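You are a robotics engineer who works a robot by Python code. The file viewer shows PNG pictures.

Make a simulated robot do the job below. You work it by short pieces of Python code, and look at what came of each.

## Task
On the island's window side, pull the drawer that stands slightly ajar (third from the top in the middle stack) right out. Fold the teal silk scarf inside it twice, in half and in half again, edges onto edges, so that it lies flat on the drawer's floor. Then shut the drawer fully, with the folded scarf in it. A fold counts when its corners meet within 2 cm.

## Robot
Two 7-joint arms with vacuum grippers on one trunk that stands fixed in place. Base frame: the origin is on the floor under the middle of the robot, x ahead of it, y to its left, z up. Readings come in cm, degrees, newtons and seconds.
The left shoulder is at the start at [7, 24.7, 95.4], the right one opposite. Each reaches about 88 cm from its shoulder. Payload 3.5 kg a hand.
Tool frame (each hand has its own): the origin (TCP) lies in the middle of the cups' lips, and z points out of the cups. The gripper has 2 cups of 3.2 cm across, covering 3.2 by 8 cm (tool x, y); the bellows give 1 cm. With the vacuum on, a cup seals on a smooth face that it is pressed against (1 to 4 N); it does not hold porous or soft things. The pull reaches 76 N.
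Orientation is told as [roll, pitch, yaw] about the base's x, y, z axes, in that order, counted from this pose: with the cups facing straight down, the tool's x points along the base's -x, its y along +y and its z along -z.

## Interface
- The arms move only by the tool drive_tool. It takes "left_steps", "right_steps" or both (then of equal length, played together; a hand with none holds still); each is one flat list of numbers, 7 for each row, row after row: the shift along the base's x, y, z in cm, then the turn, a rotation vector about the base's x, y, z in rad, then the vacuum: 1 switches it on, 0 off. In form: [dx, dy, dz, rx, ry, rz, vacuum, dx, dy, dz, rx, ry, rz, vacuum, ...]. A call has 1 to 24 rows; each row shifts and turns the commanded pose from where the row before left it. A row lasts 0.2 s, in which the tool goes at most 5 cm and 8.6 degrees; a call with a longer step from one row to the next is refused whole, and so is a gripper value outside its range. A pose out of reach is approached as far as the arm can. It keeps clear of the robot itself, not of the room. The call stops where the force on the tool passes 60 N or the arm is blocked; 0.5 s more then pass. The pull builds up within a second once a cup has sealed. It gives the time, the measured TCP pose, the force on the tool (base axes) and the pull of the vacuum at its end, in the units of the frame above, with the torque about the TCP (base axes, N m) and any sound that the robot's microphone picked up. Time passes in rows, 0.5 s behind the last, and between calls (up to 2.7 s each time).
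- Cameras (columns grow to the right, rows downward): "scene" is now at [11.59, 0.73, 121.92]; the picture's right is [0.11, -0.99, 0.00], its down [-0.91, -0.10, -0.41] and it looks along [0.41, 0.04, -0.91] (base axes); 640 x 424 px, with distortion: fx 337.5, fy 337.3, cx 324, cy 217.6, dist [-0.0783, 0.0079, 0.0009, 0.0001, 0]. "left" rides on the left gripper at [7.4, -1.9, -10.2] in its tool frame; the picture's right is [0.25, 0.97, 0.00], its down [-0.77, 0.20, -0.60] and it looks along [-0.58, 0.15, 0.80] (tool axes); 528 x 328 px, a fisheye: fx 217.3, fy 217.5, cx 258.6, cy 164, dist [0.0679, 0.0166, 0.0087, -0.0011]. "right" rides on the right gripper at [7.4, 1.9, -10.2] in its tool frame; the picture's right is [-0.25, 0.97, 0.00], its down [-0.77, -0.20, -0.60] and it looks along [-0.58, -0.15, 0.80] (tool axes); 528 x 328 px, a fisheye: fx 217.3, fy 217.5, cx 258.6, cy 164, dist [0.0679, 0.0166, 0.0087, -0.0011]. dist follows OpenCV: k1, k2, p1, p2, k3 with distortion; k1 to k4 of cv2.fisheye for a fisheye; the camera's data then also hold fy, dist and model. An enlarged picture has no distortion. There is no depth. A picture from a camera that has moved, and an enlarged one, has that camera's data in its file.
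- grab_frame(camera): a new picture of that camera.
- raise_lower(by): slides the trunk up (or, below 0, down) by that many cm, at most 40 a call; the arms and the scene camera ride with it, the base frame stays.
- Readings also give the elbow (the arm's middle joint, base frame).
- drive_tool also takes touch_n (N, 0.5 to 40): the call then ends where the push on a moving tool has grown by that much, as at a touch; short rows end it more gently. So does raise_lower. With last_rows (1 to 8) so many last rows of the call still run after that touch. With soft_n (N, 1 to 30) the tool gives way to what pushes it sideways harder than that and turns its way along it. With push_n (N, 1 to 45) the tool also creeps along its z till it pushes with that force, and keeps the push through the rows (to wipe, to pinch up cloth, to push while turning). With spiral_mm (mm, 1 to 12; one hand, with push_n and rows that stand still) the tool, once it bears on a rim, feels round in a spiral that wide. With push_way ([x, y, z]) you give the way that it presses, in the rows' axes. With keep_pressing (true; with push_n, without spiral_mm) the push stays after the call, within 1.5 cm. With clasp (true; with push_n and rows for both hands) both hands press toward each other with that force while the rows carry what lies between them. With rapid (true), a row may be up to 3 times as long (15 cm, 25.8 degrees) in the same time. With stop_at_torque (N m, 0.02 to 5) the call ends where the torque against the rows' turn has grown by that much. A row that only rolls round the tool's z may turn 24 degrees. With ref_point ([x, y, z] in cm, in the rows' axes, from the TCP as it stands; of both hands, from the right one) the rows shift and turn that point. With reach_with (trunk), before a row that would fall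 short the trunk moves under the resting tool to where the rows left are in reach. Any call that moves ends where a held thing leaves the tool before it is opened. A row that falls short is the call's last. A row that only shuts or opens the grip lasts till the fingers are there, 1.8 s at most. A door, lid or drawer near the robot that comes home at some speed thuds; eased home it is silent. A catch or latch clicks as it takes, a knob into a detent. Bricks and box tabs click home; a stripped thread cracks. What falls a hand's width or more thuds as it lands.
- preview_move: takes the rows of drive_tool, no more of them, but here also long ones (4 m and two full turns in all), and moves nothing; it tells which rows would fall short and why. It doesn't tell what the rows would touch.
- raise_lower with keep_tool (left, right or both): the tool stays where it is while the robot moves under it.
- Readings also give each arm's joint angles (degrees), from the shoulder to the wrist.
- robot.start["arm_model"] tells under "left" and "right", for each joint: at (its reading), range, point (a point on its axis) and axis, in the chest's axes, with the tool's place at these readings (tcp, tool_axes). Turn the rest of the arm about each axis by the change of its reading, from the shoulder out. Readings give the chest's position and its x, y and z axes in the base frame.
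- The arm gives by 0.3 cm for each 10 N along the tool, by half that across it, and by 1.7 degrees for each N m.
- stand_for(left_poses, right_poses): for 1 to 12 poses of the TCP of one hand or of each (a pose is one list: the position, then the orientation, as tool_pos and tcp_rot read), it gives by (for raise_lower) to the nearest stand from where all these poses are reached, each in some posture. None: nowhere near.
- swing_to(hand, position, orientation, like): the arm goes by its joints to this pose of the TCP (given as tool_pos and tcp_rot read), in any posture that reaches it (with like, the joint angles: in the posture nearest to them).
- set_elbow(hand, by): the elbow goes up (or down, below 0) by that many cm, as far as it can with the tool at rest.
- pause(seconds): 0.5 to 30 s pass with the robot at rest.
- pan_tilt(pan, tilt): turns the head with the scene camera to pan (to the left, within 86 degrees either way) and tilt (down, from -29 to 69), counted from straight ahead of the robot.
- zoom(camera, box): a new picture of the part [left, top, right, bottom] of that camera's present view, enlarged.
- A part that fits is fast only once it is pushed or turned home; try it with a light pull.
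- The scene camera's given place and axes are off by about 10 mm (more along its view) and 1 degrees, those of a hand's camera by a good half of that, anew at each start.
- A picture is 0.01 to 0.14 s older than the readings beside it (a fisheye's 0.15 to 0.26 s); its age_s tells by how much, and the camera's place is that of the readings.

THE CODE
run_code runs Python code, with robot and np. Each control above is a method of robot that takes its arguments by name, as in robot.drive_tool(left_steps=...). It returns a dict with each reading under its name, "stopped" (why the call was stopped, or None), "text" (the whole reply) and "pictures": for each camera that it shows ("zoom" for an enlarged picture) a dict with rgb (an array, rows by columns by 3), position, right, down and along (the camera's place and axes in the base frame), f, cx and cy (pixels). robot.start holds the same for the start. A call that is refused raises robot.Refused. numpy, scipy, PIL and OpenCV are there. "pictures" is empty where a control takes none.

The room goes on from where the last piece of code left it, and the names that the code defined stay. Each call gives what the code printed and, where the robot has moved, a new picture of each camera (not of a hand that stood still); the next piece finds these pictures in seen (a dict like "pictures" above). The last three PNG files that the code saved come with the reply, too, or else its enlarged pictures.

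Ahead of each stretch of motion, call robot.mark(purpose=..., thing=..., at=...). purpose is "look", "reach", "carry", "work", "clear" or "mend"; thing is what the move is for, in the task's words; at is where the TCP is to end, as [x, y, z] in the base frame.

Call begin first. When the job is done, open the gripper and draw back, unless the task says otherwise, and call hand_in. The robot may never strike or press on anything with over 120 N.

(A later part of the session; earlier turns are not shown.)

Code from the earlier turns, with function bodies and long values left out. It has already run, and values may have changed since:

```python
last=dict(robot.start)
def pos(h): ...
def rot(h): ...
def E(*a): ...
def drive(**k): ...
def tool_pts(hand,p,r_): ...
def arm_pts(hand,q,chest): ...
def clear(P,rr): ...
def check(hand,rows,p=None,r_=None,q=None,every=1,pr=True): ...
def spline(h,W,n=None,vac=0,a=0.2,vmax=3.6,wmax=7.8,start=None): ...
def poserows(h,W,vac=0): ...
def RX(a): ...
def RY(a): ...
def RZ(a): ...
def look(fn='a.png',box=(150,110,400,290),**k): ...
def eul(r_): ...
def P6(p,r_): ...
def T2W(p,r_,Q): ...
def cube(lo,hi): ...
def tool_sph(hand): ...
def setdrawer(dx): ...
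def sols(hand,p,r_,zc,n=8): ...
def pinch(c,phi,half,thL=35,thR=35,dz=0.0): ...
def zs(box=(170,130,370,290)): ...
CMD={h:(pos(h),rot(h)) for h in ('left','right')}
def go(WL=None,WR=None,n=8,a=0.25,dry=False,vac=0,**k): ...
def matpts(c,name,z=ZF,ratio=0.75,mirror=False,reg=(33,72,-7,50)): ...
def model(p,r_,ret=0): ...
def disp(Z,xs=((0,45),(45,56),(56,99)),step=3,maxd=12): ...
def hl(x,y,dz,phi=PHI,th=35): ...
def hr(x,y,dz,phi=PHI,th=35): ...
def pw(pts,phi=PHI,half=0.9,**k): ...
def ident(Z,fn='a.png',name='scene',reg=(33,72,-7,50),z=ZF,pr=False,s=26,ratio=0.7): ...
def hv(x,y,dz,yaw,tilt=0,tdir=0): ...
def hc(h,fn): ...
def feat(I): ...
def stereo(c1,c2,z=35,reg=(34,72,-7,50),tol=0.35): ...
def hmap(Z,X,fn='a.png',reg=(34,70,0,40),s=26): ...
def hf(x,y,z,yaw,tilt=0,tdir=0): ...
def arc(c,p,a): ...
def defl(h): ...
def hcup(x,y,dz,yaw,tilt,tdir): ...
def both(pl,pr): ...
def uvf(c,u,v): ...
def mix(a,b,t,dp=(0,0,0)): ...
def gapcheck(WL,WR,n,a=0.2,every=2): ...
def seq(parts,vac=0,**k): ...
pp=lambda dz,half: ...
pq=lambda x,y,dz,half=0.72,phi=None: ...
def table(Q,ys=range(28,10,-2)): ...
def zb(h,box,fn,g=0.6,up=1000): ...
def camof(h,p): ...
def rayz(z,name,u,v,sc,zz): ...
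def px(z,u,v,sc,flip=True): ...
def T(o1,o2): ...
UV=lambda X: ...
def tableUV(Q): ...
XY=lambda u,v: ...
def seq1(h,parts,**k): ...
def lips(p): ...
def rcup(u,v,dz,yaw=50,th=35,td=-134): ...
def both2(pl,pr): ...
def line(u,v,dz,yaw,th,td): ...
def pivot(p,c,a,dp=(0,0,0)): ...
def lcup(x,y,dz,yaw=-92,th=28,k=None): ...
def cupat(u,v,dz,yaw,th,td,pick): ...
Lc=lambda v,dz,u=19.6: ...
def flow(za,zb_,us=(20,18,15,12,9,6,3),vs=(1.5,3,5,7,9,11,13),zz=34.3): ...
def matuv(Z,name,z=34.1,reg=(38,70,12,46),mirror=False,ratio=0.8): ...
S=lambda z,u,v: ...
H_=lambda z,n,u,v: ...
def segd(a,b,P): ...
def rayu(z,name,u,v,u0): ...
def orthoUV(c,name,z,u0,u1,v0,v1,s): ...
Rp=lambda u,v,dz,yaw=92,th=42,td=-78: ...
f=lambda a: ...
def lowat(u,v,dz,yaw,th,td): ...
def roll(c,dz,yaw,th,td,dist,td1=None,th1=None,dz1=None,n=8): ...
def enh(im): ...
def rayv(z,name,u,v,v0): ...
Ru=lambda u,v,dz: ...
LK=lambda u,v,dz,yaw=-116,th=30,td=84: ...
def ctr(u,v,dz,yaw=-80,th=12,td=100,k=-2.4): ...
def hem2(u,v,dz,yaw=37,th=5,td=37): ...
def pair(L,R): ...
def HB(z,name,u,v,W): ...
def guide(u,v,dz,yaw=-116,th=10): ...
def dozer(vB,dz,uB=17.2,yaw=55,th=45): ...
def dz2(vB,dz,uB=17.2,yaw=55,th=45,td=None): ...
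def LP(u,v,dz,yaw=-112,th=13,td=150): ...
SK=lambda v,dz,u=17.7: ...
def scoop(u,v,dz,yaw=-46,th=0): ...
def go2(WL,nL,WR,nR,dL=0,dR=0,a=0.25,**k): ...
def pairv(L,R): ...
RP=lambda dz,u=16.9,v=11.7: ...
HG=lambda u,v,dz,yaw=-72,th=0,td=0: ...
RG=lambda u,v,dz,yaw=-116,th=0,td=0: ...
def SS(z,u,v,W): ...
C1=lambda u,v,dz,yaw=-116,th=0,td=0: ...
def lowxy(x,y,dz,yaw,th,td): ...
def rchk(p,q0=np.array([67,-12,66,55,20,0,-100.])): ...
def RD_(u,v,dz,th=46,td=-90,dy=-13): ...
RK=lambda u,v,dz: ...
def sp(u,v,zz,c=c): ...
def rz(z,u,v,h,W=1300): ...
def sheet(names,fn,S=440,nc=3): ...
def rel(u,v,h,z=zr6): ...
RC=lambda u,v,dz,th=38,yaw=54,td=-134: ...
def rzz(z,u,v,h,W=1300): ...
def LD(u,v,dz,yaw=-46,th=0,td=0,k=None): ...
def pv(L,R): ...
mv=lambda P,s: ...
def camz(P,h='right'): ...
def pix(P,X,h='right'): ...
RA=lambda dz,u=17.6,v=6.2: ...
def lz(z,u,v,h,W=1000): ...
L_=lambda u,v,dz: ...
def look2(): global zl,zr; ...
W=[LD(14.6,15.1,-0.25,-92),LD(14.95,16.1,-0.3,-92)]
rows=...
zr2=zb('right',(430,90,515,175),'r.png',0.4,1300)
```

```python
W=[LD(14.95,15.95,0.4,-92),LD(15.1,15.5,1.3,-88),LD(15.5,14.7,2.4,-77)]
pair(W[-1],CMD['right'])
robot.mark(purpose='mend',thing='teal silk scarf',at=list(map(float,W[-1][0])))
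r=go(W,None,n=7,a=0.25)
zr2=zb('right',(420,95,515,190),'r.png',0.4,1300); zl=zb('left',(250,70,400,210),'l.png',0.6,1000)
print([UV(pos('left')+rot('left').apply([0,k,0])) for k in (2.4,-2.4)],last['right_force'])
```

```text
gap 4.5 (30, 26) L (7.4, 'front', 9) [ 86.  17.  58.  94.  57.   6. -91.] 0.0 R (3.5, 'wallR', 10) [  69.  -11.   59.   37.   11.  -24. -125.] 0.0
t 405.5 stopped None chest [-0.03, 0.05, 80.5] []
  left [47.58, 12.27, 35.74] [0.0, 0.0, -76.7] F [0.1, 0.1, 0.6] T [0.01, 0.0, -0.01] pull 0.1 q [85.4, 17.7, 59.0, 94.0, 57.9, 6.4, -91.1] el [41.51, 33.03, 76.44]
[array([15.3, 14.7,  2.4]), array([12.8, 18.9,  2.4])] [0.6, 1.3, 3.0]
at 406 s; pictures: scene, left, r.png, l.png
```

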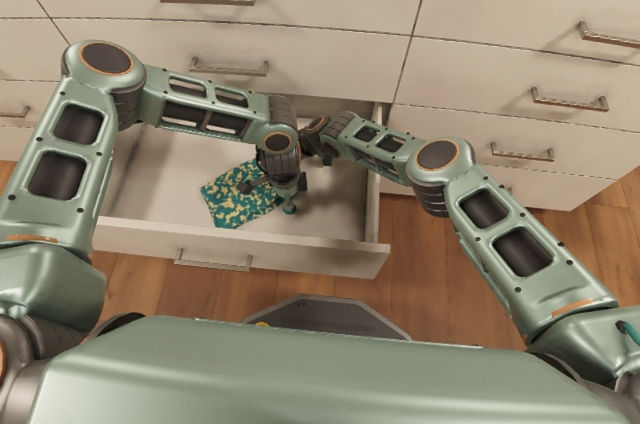

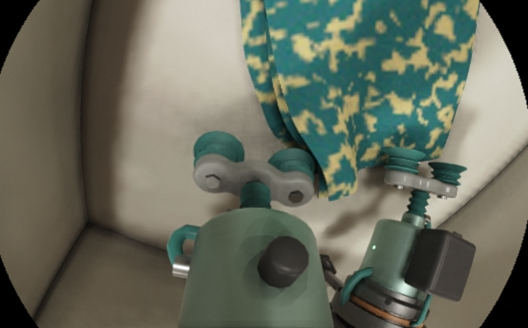

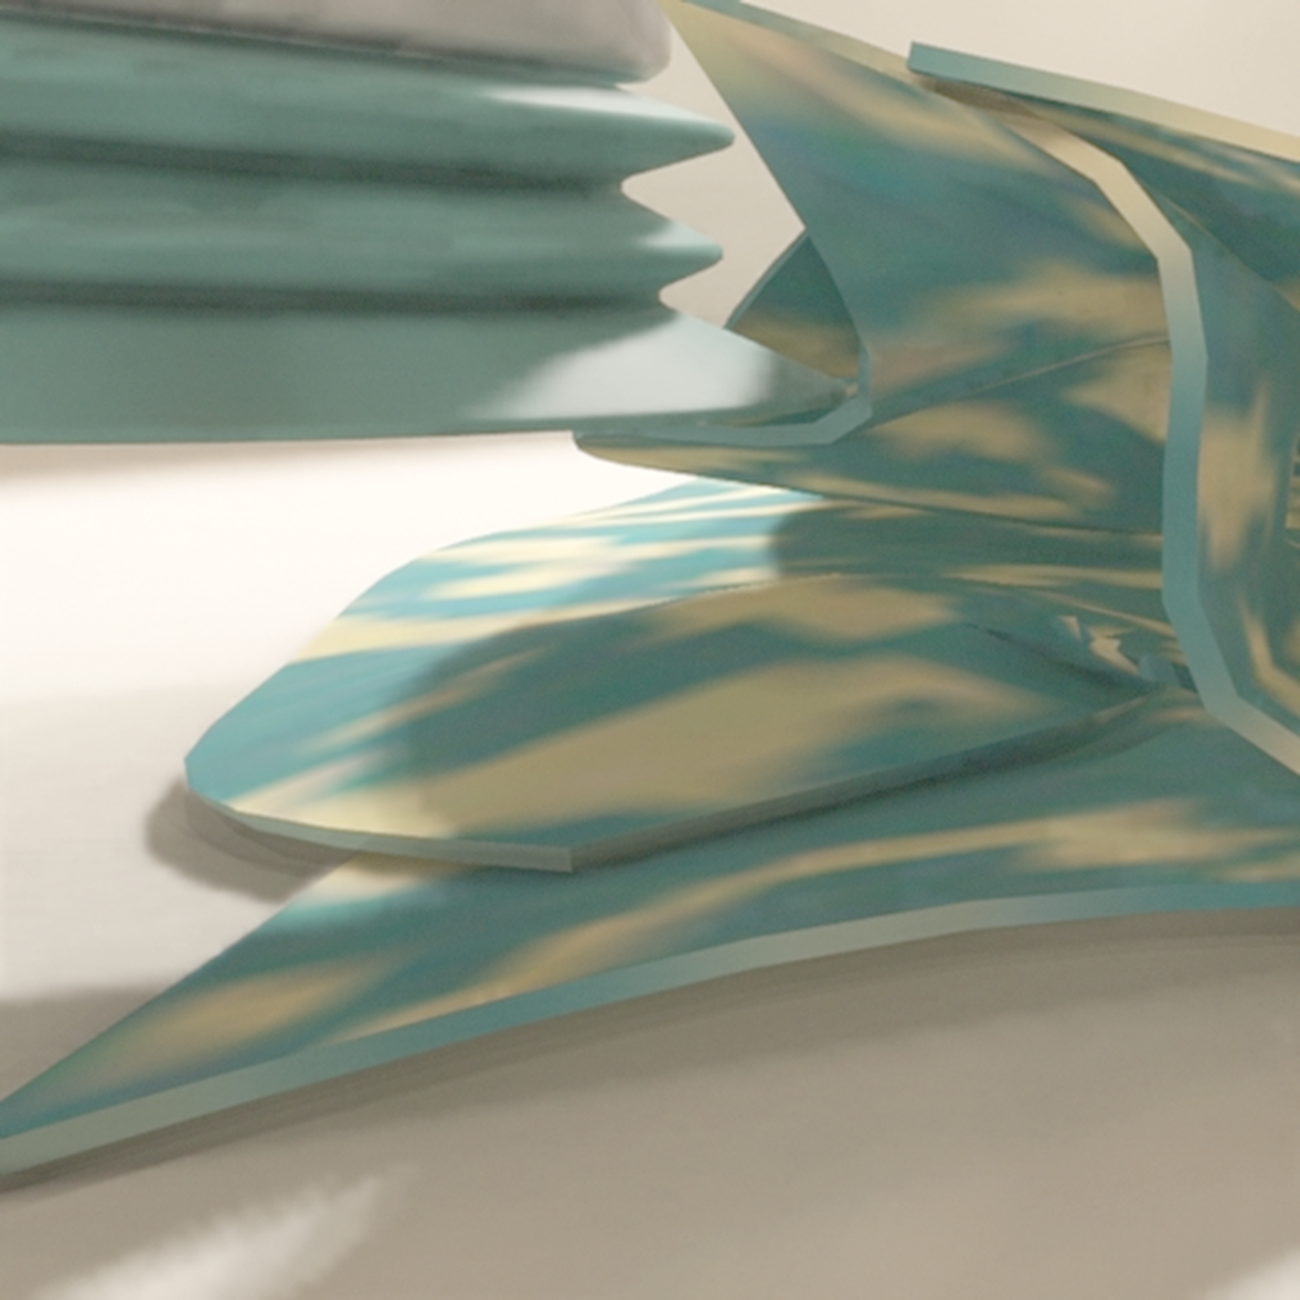

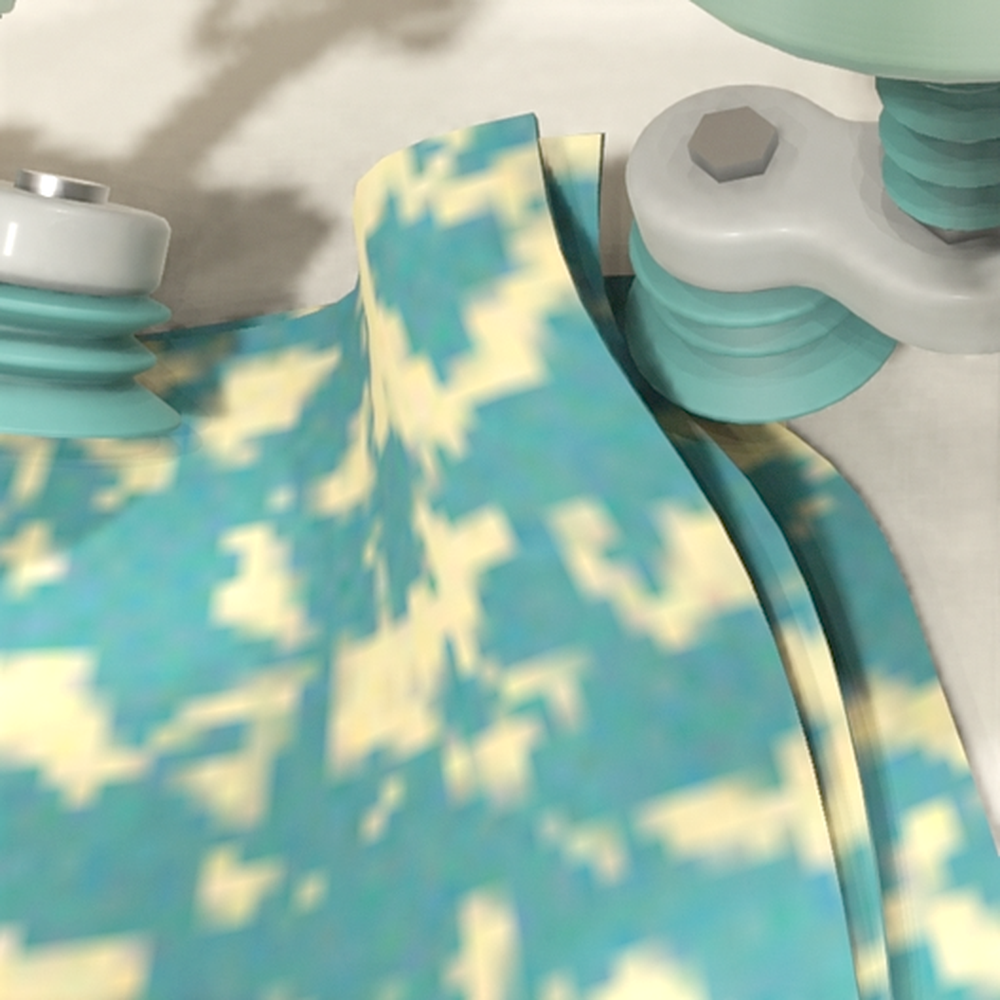

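```python
zr3=zb('right',(405,108,455,158),'r.png',0.33,1300)
zr4=zb('right',(360,85,470,195),'r2.png',0.4,1300)
print('BL tip',[rzz(zr2,572,860,h) for h in (0.2,0.3,0.4,0.5)],'side',[rzz(zr2,1155,695,h) for h in (0.2,0.4,0.6)],'hem',[rzz(zr2,*p,0.2) for p in [(187,775),(240,820),(360,842)]])
print('TL side',[rzz(zr2,*p,h) for p,h in [((3,1155),0.05),((970,915),0.4),((1295,895),0.3)]])
print('BL hem left cam',[lz(zl,*p,0.2) for p in [(790,425),(840,470),(880,520),(915,600),(945,690)]])
```

```text
BL tip [[15.69, 13.99], [15.99, 13.94], [16.29, 13.89], [16.6, 13.85]] side [[13.95, 11.92], [14.65, 11.95], [15.36, 11.97]] hem [[13.41, 15.49], [14.34, 15.14], [14.96, 14.69]]
TL side [[17.5, 14.85], [17.85, 12.64], [18.12, 11.58]]
BL hem left cam [[15.25, 14.85], [14.42, 15.31], [13.6, 15.63], [12.47, 15.76], [11.33, 15.81]]
at 406 s; pictures: r.png, r2.png
```

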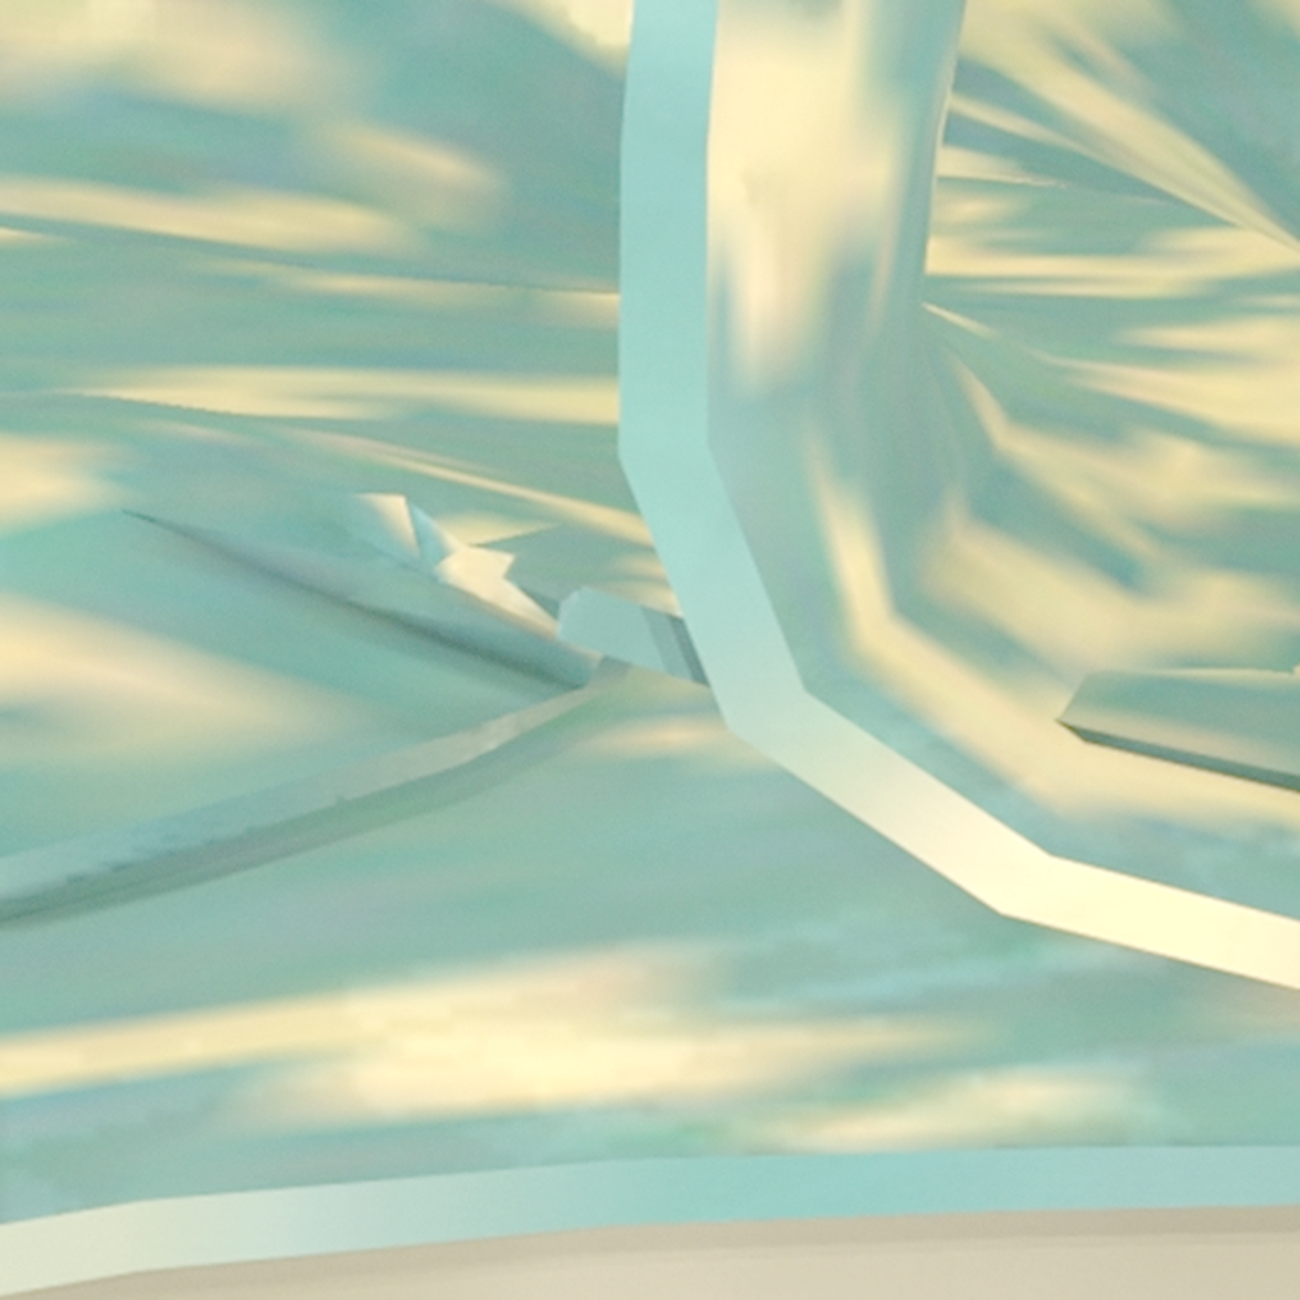

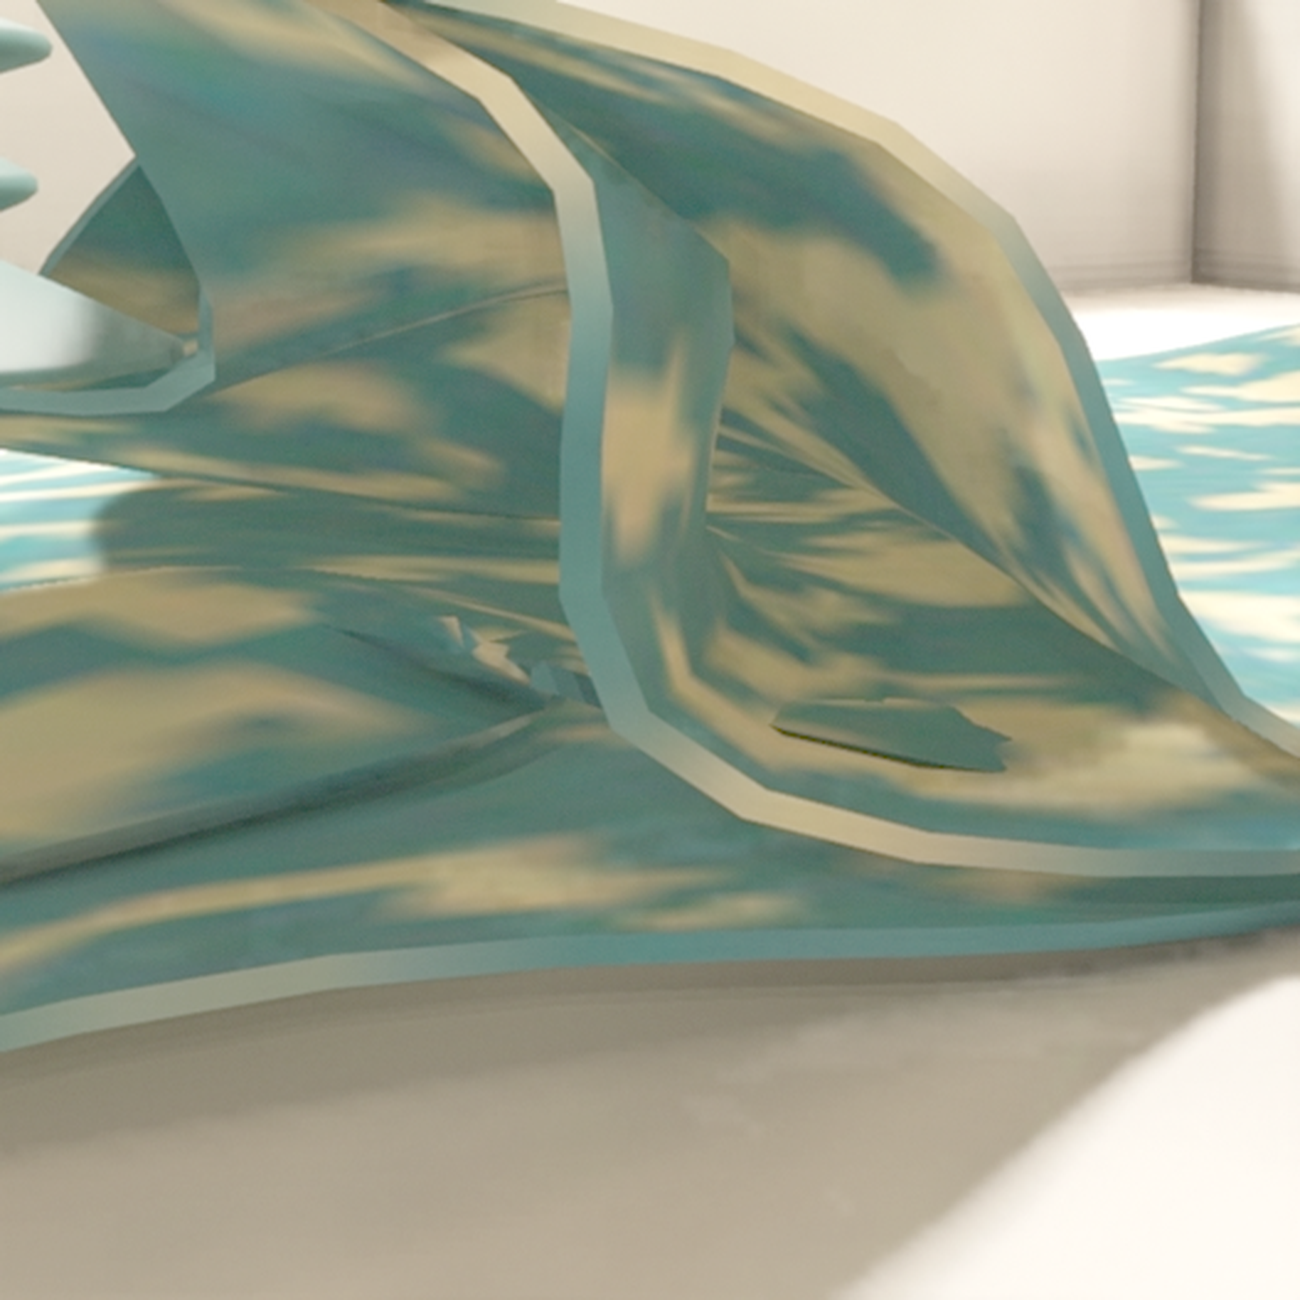

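```python
W=[LD(15.8,14.3,1.6,-72),LD(15.85,14.2,-0.3,-71)]
pair(W[-1],CMD['right'])
robot.mark(purpose='mend',thing='teal silk scarf',at=list(map(float,W[-1][0])))
r=go(W,None,n=6,a=0.25)
zr2=zb('right',(410,85,515,190),'r.png',0.4,1300); zl=zb('left',(250,70,400,210),'l.png',0.6,1000)
print([UV(pos('left')+rot('left').apply([0,k,0])) for k in (2.4,-2.4)],last['right_force'])
```

```text
gap 3.5 (30, 28) L (7.4, 'front', 9) [ 82.  16.  59.  89.  57.   7. -88.] 0.0 R (3.5, 'wallR', 10) [  69.  -11.   59.   37.   11.  -24. -125.] 0.0
t 407.0 stopped None chest [-0.04, 0.05, 80.5] []
  left [48.15, 11.9, 33.11] [-0.2, 0.1, -71.0] F [0.0, -0.1, 1.7] T [-0.01, 0.04, -0.02] pull 0.0 q [82.4, 16.1, 58.2, 88.9, 56.0, 6.5, -88.1] el [41.27, 31.93, 74.25]
[array([15.7, 14.5, -0.2]), array([13.7, 18.8, -0.2])] [0.0, 0.4, 3.9]
at 407 s; pictures: scene, left, r.png, l.png
```

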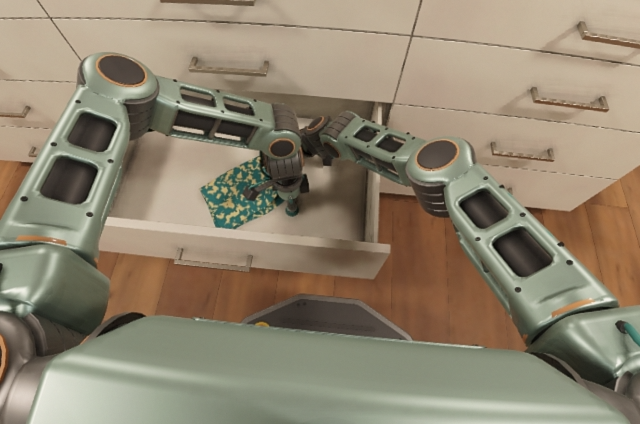

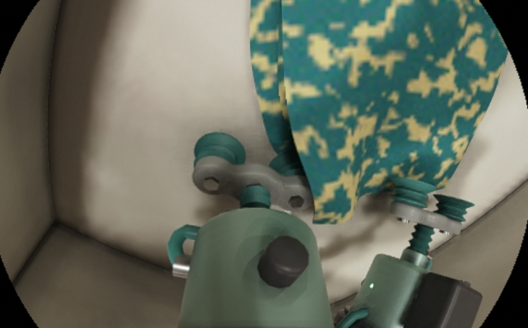

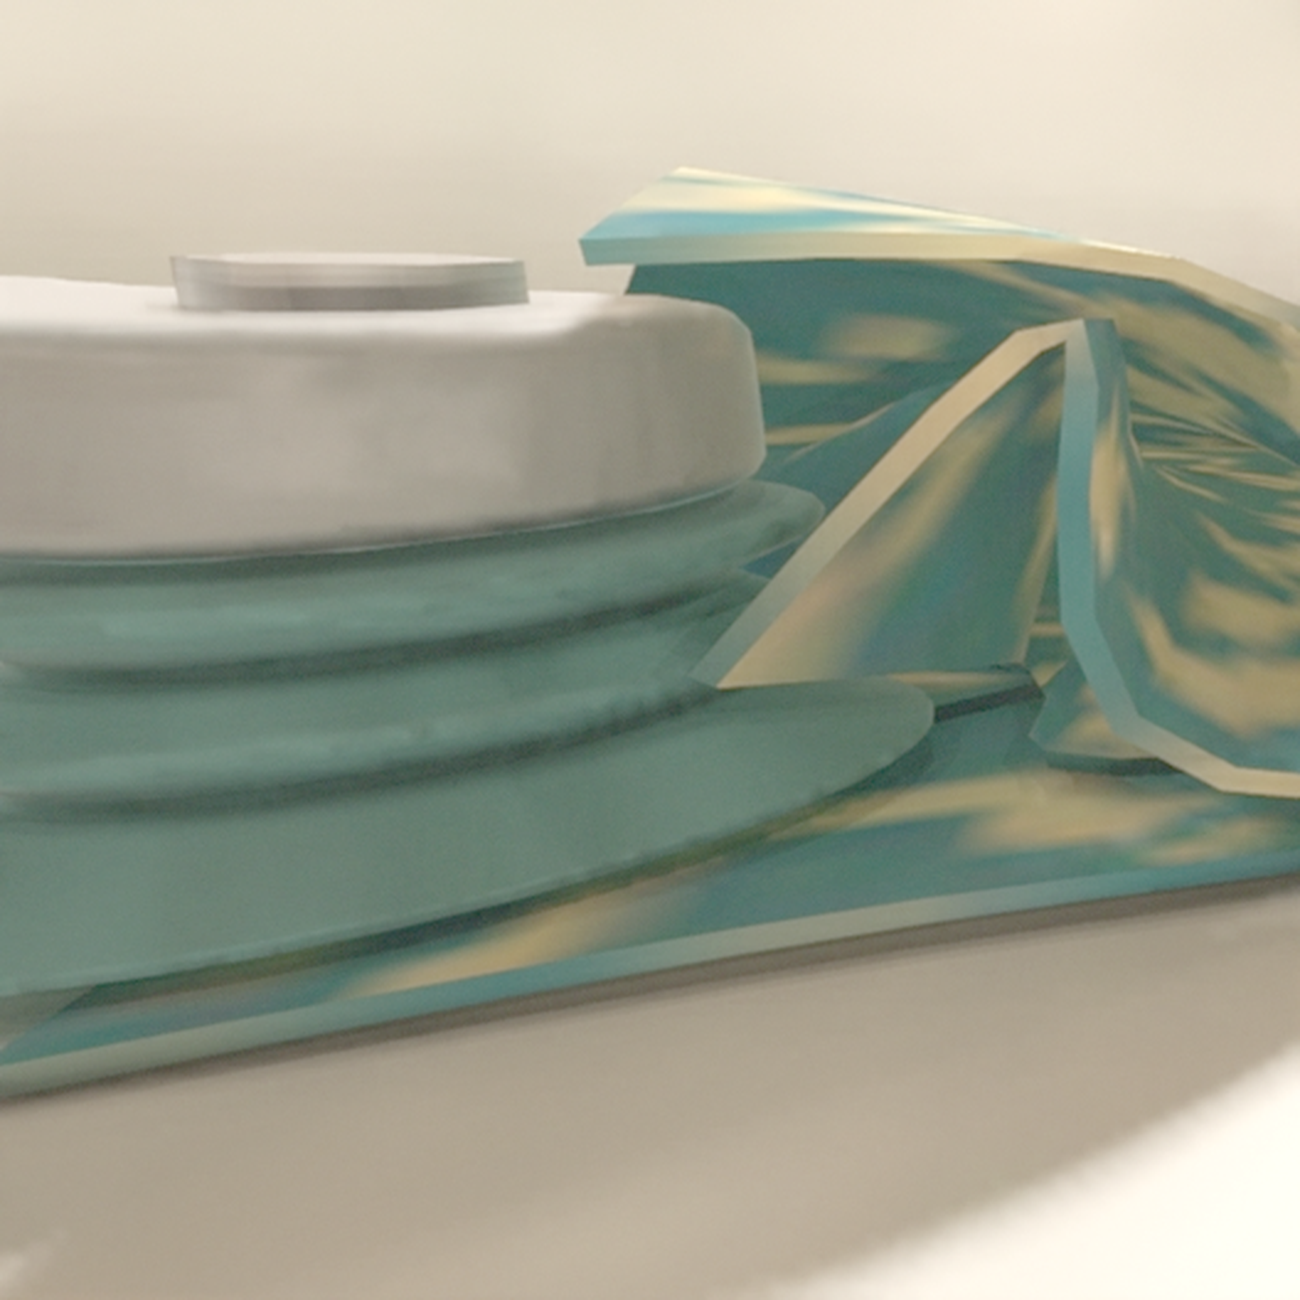

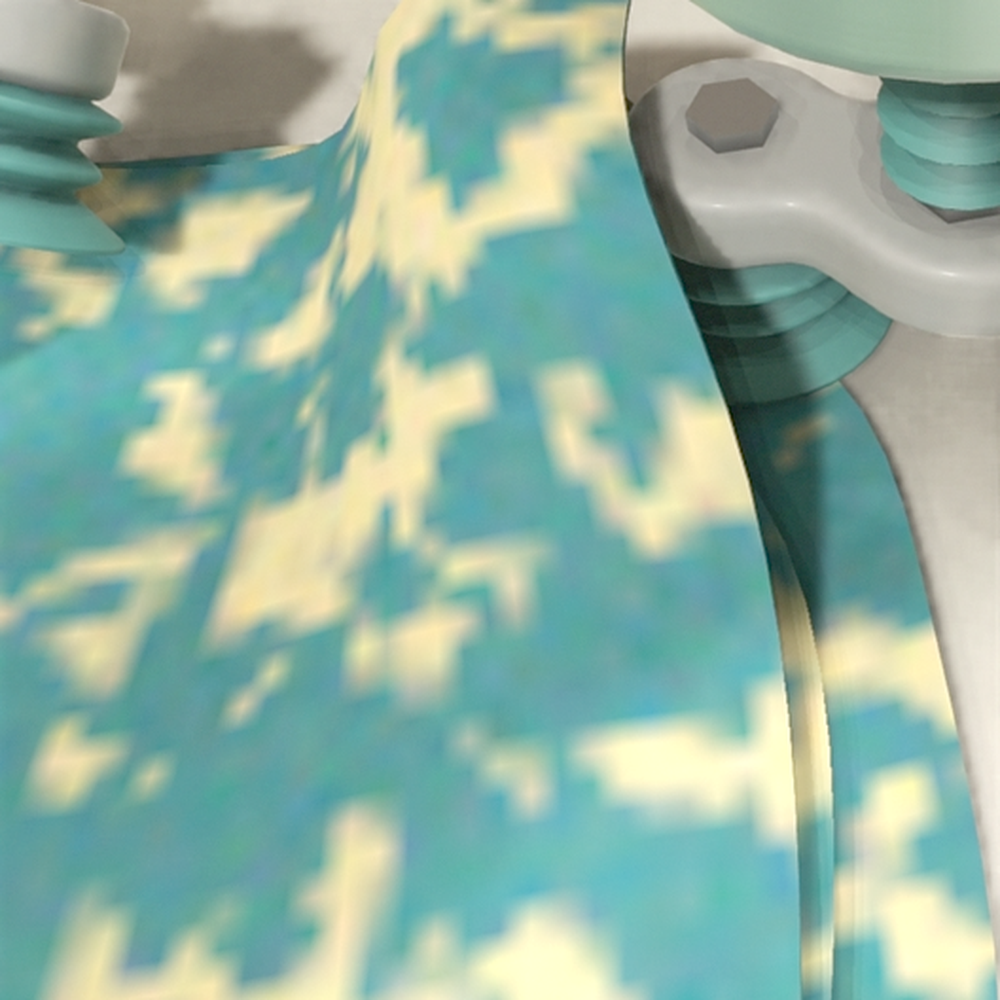

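```python
W=[LD(15.85,14.2,-0.5,-71),LD(16.5,15.4,-0.5,-71)]
pair(W[-1],CMD['right'])
robot.mark(purpose='mend',thing='teal silk scarf',at=list(map(float,W[-1][0])))
rows=list(spline('left',[W[0]],n=1,a=0.3,vac=0,start=CMD['left']))+list(spline('left',[W[1]],n=2,a=0.3,vac=0,start=W[0]))
r=drive(left_steps=rows); CMD['left']=W[1]
zr2=zb('right',(410,85,515,190),'r.png',0.4,1300); zl=zb('left',(250,70,400,210),'l.png',0.6,1000)
print([UV(pos('left')+rot('left').apply([0,k,0])) for k in (2.4,-2.4)],last['right_force'])
```

```text
gap 2.7 (30, 27) L (7.0, 'front', 9) [ 82.  14.  59.  88.  57.   7. -87.] 0.0 R (3.5, 'wallR', 10) [  69.  -11.   59.   37.   11.  -24. -125.] 0.0
t 408.3 stopped None chest [-0.04, 0.05, 80.5] []
  left [47.68, 10.69, 32.83] [-0.1, 0.1, -71.0] F [1.3, 1.1, 3.2] T [-0.02, -0.01, 0.02] pull 0.1 q [82.0, 14.5, 58.3, 88.5, 56.1, 6.8, -86.8] el [41.81, 30.87, 74.05]
[array([16.3, 15.6, -0.5]), array([14.2, 20. , -0.5])] [0.3, 0.3, 3.8]
at 408 s; pictures: scene, left, r.png, l.png
```

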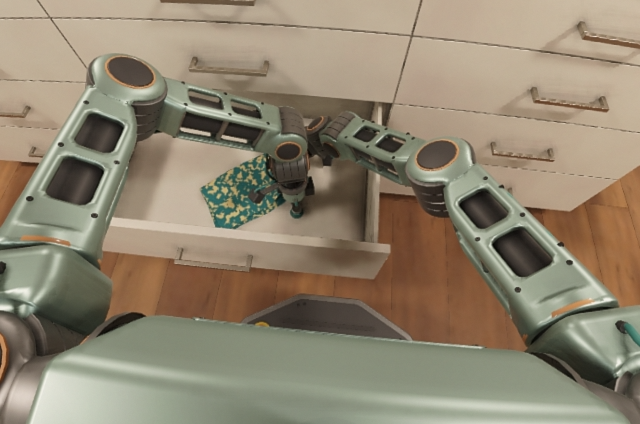

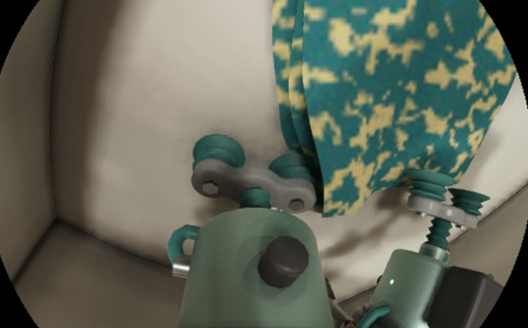

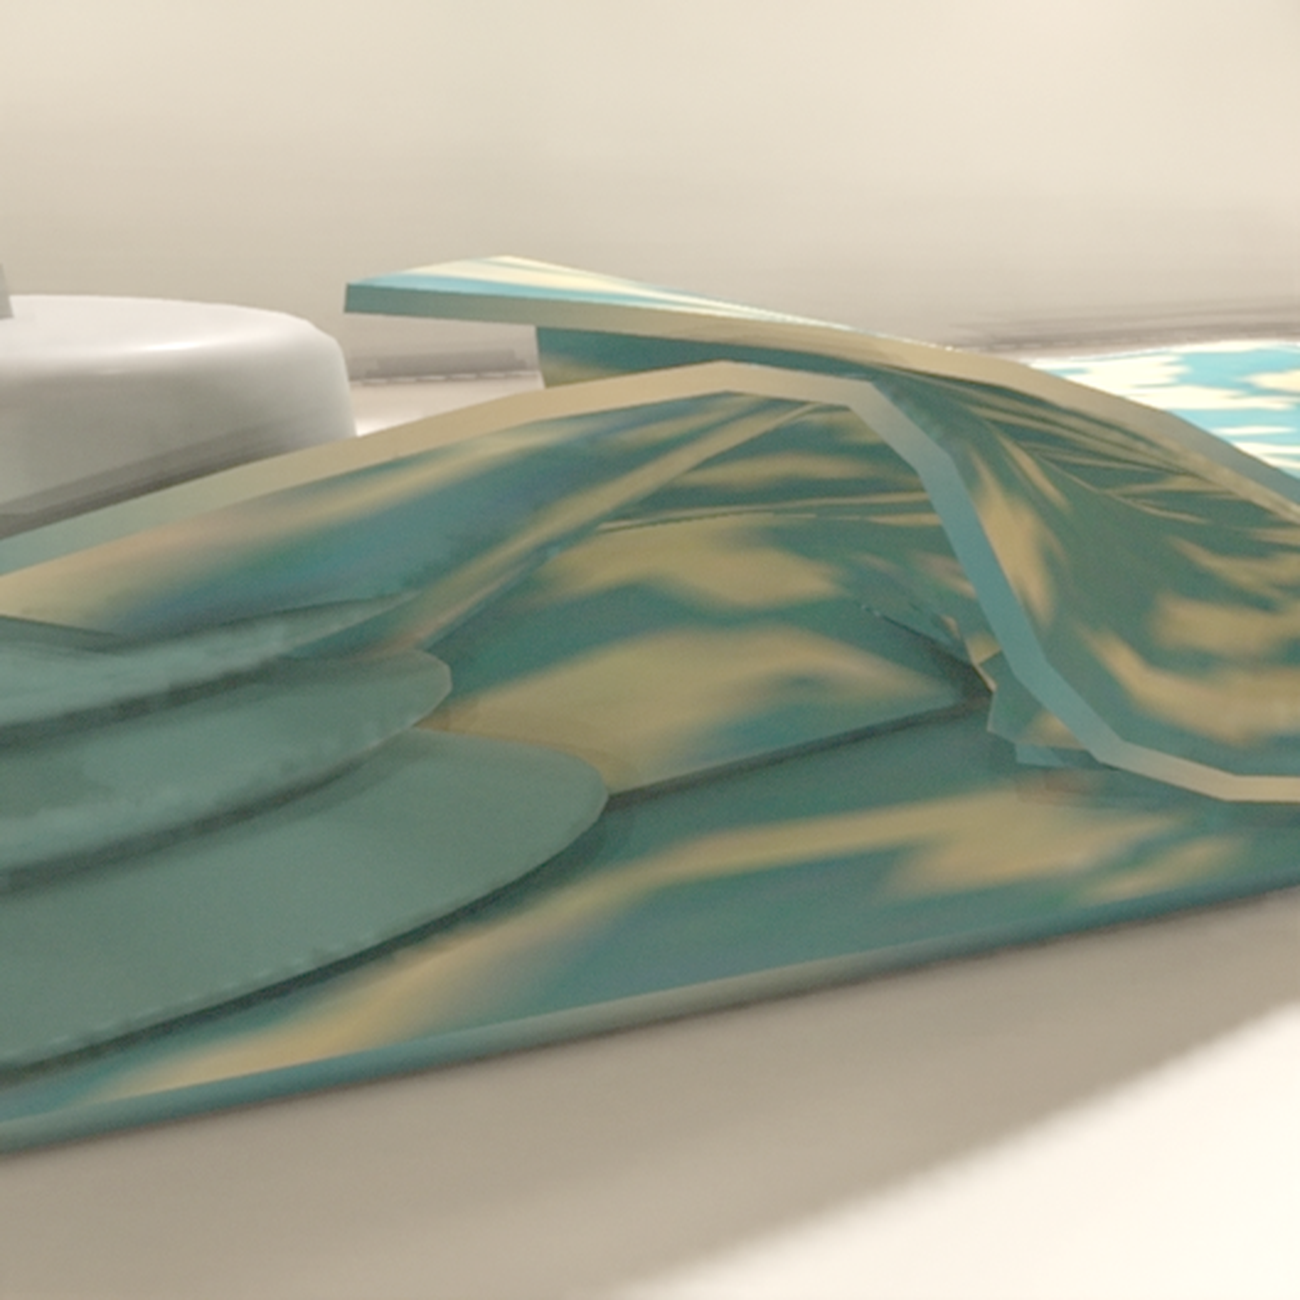

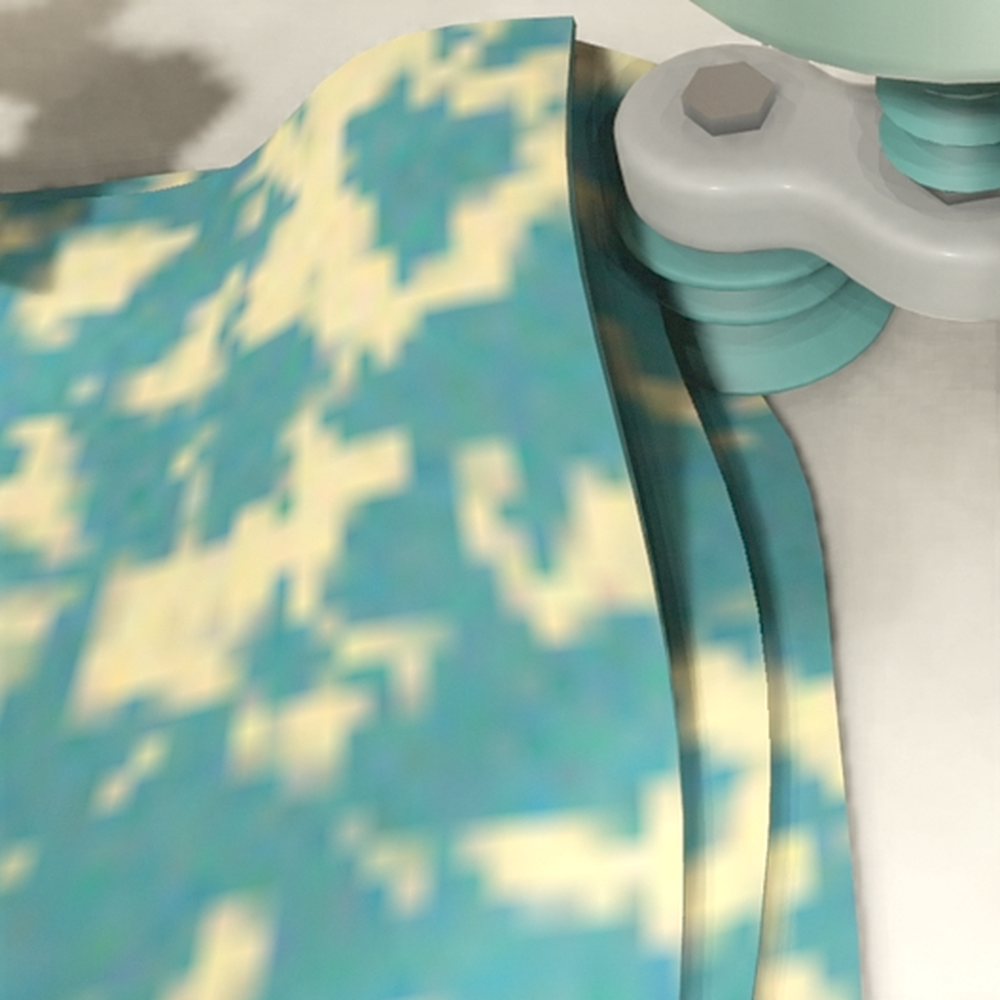

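```python
zr3=zb('right',(412,108,452,148),'r.png',0.33,1300)
print('cusp',[rzz(zr2,985,700,h) for h in (0.2,0.4,0.6)],'edge at rim',[rzz(zr2,607,803,h) for h in (0.15,0.3)],'E',[rzz(zr2,1020,755,h) for h in (0.3,0.5)],[rzz(zr2,1115,768,h) for h in (0.3,0.5)])
print('TL side',[rzz(zr2,*p,0.05) for p in [(3,1135),(650,1015),(1295,875)]])
zr4=zb('right',(190,95,330,175),'r2.png',0.45,1200)
```

```text
cusp [[14.95, 12.35], [15.6, 12.34], [16.24, 12.33]] edge at rim [[15.75, 13.74], [16.19, 13.67]] E [[16.45, 12.2], [17.02, 12.2]] [[16.93, 11.82], [17.48, 11.84]]
TL side [[18.04, 14.69], [18.27, 13.3], [18.37, 11.18]]
at 408 s; pictures: r.png, r2.png
```

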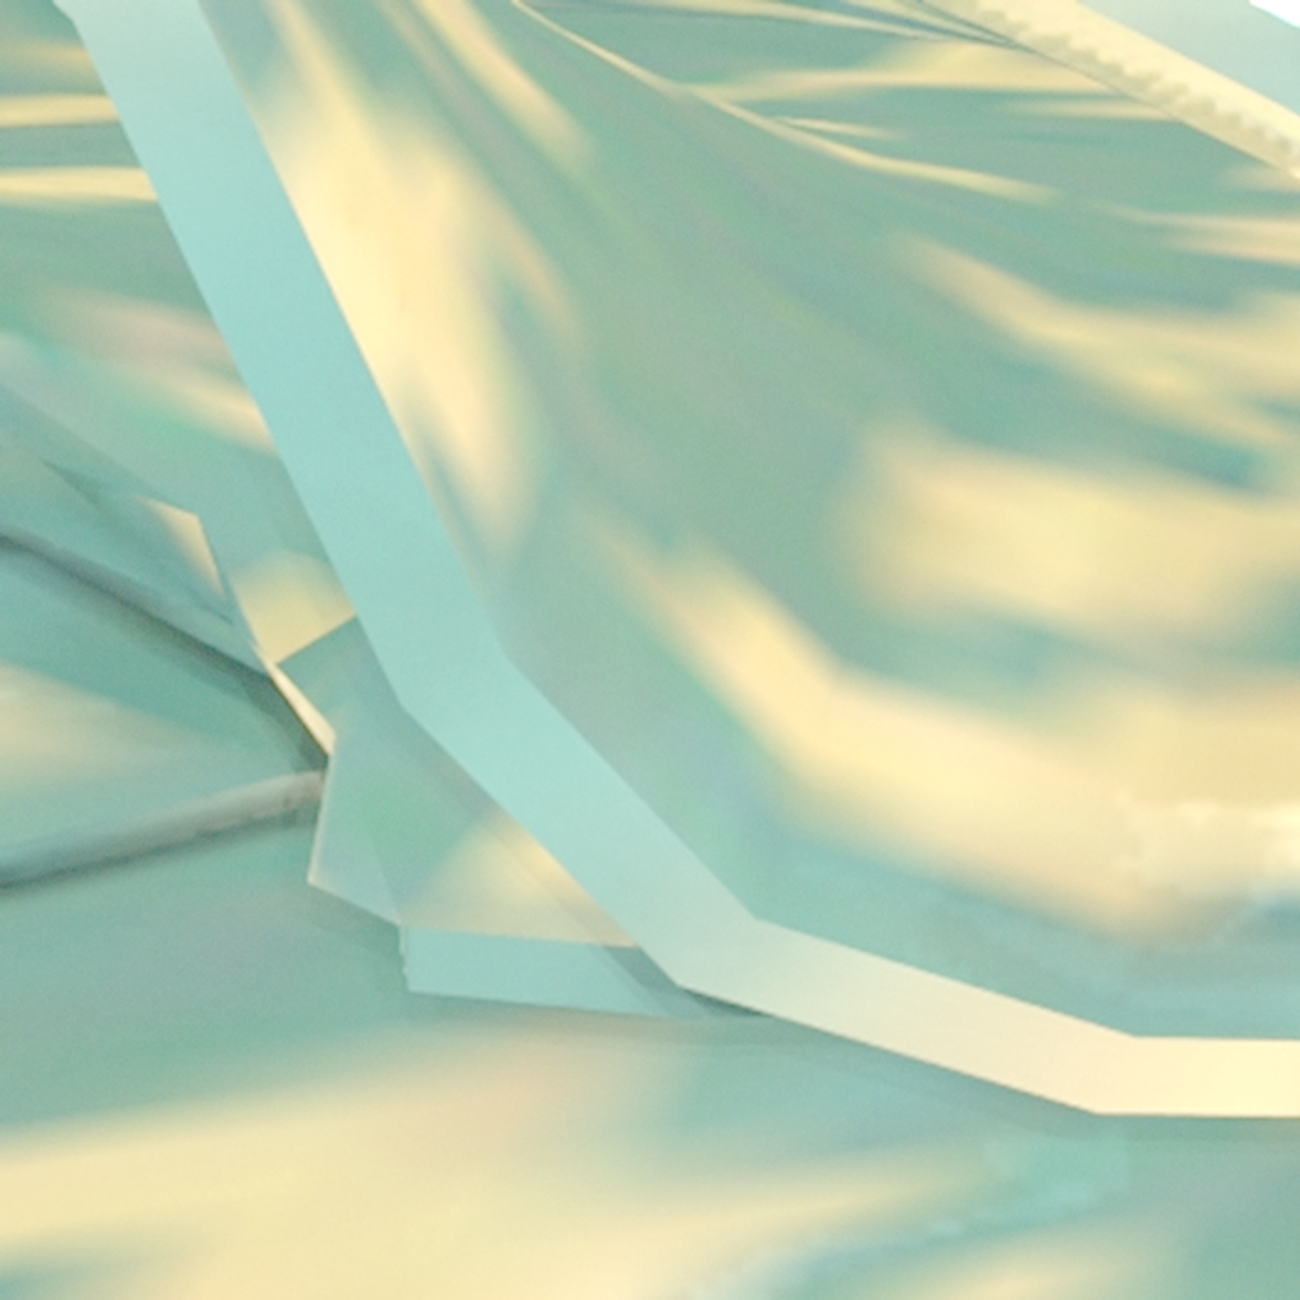

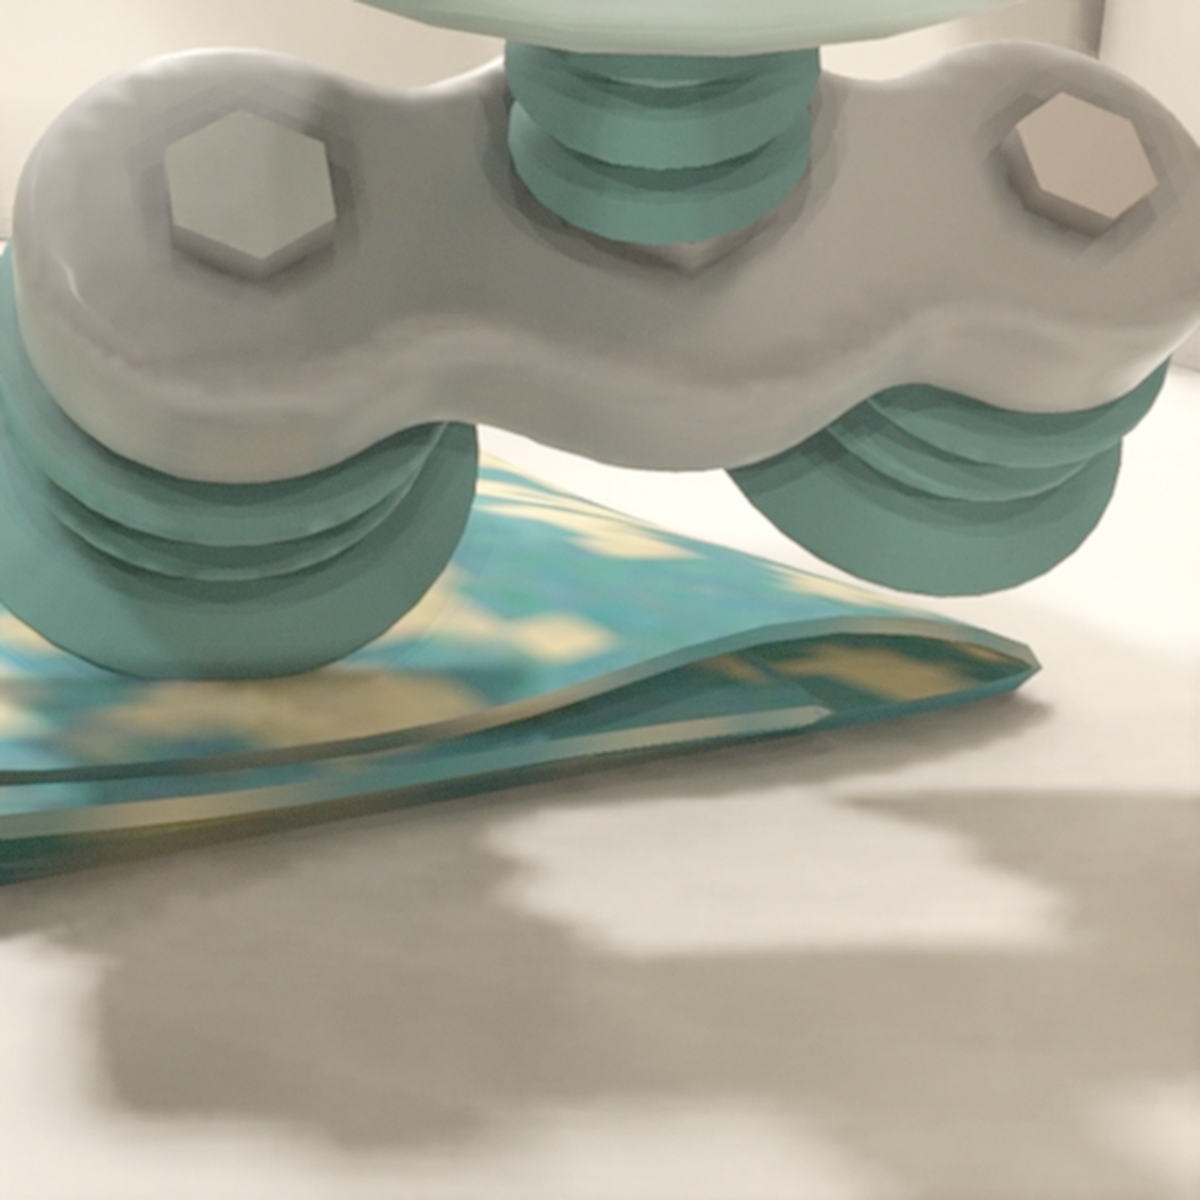

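```python
PL=LD(16.5,15.4,-1.15,-71); PR=RA(-0.95)
robot.mark(purpose='mend',thing='teal silk scarf',at=list(map(float,PL[0])))
r=go([PL],[PR],n=3,a=0.3)
zr2=zb('right',(410,85,515,190),'r.png',0.4,1300)
print([UV(pos('left')+rot('left').apply([0,k,0])) for k in (2.4,-2.4)],'camz',camz((pos('right'),rot('right'))))
```

```text
t 409.4 stopped None chest [-0.06, -0.01, 80.61] []
  left [47.94, 10.57, 32.32] [-0.1, 0.0, -71.0] F [-0.6, 1.8, 6.3] T [-0.08, -0.04, 0.03] pull 0.0 q [81.4, 14.0, 57.9, 87.5, 55.5, 6.8, -87.2] el [41.92, 30.96, 73.7]
  right [60.19, 18.41, 34.46] [-21.5, -43.0, 112.4] F [0.8, 1.6, 7.9] T [-0.13, 0.2, -0.02] pull 0.1 q [67.7, -12.5, 58.4, 34.1, 11.0, -25.3, -124.8] el [38.18, -14.53, 66.11]
[array([16.5, 15.5, -1. ]), array([14.5, 19.9, -1. ])] camz 2.7212365542274597
at 409 s; pictures: scene, right, left, r.png
```

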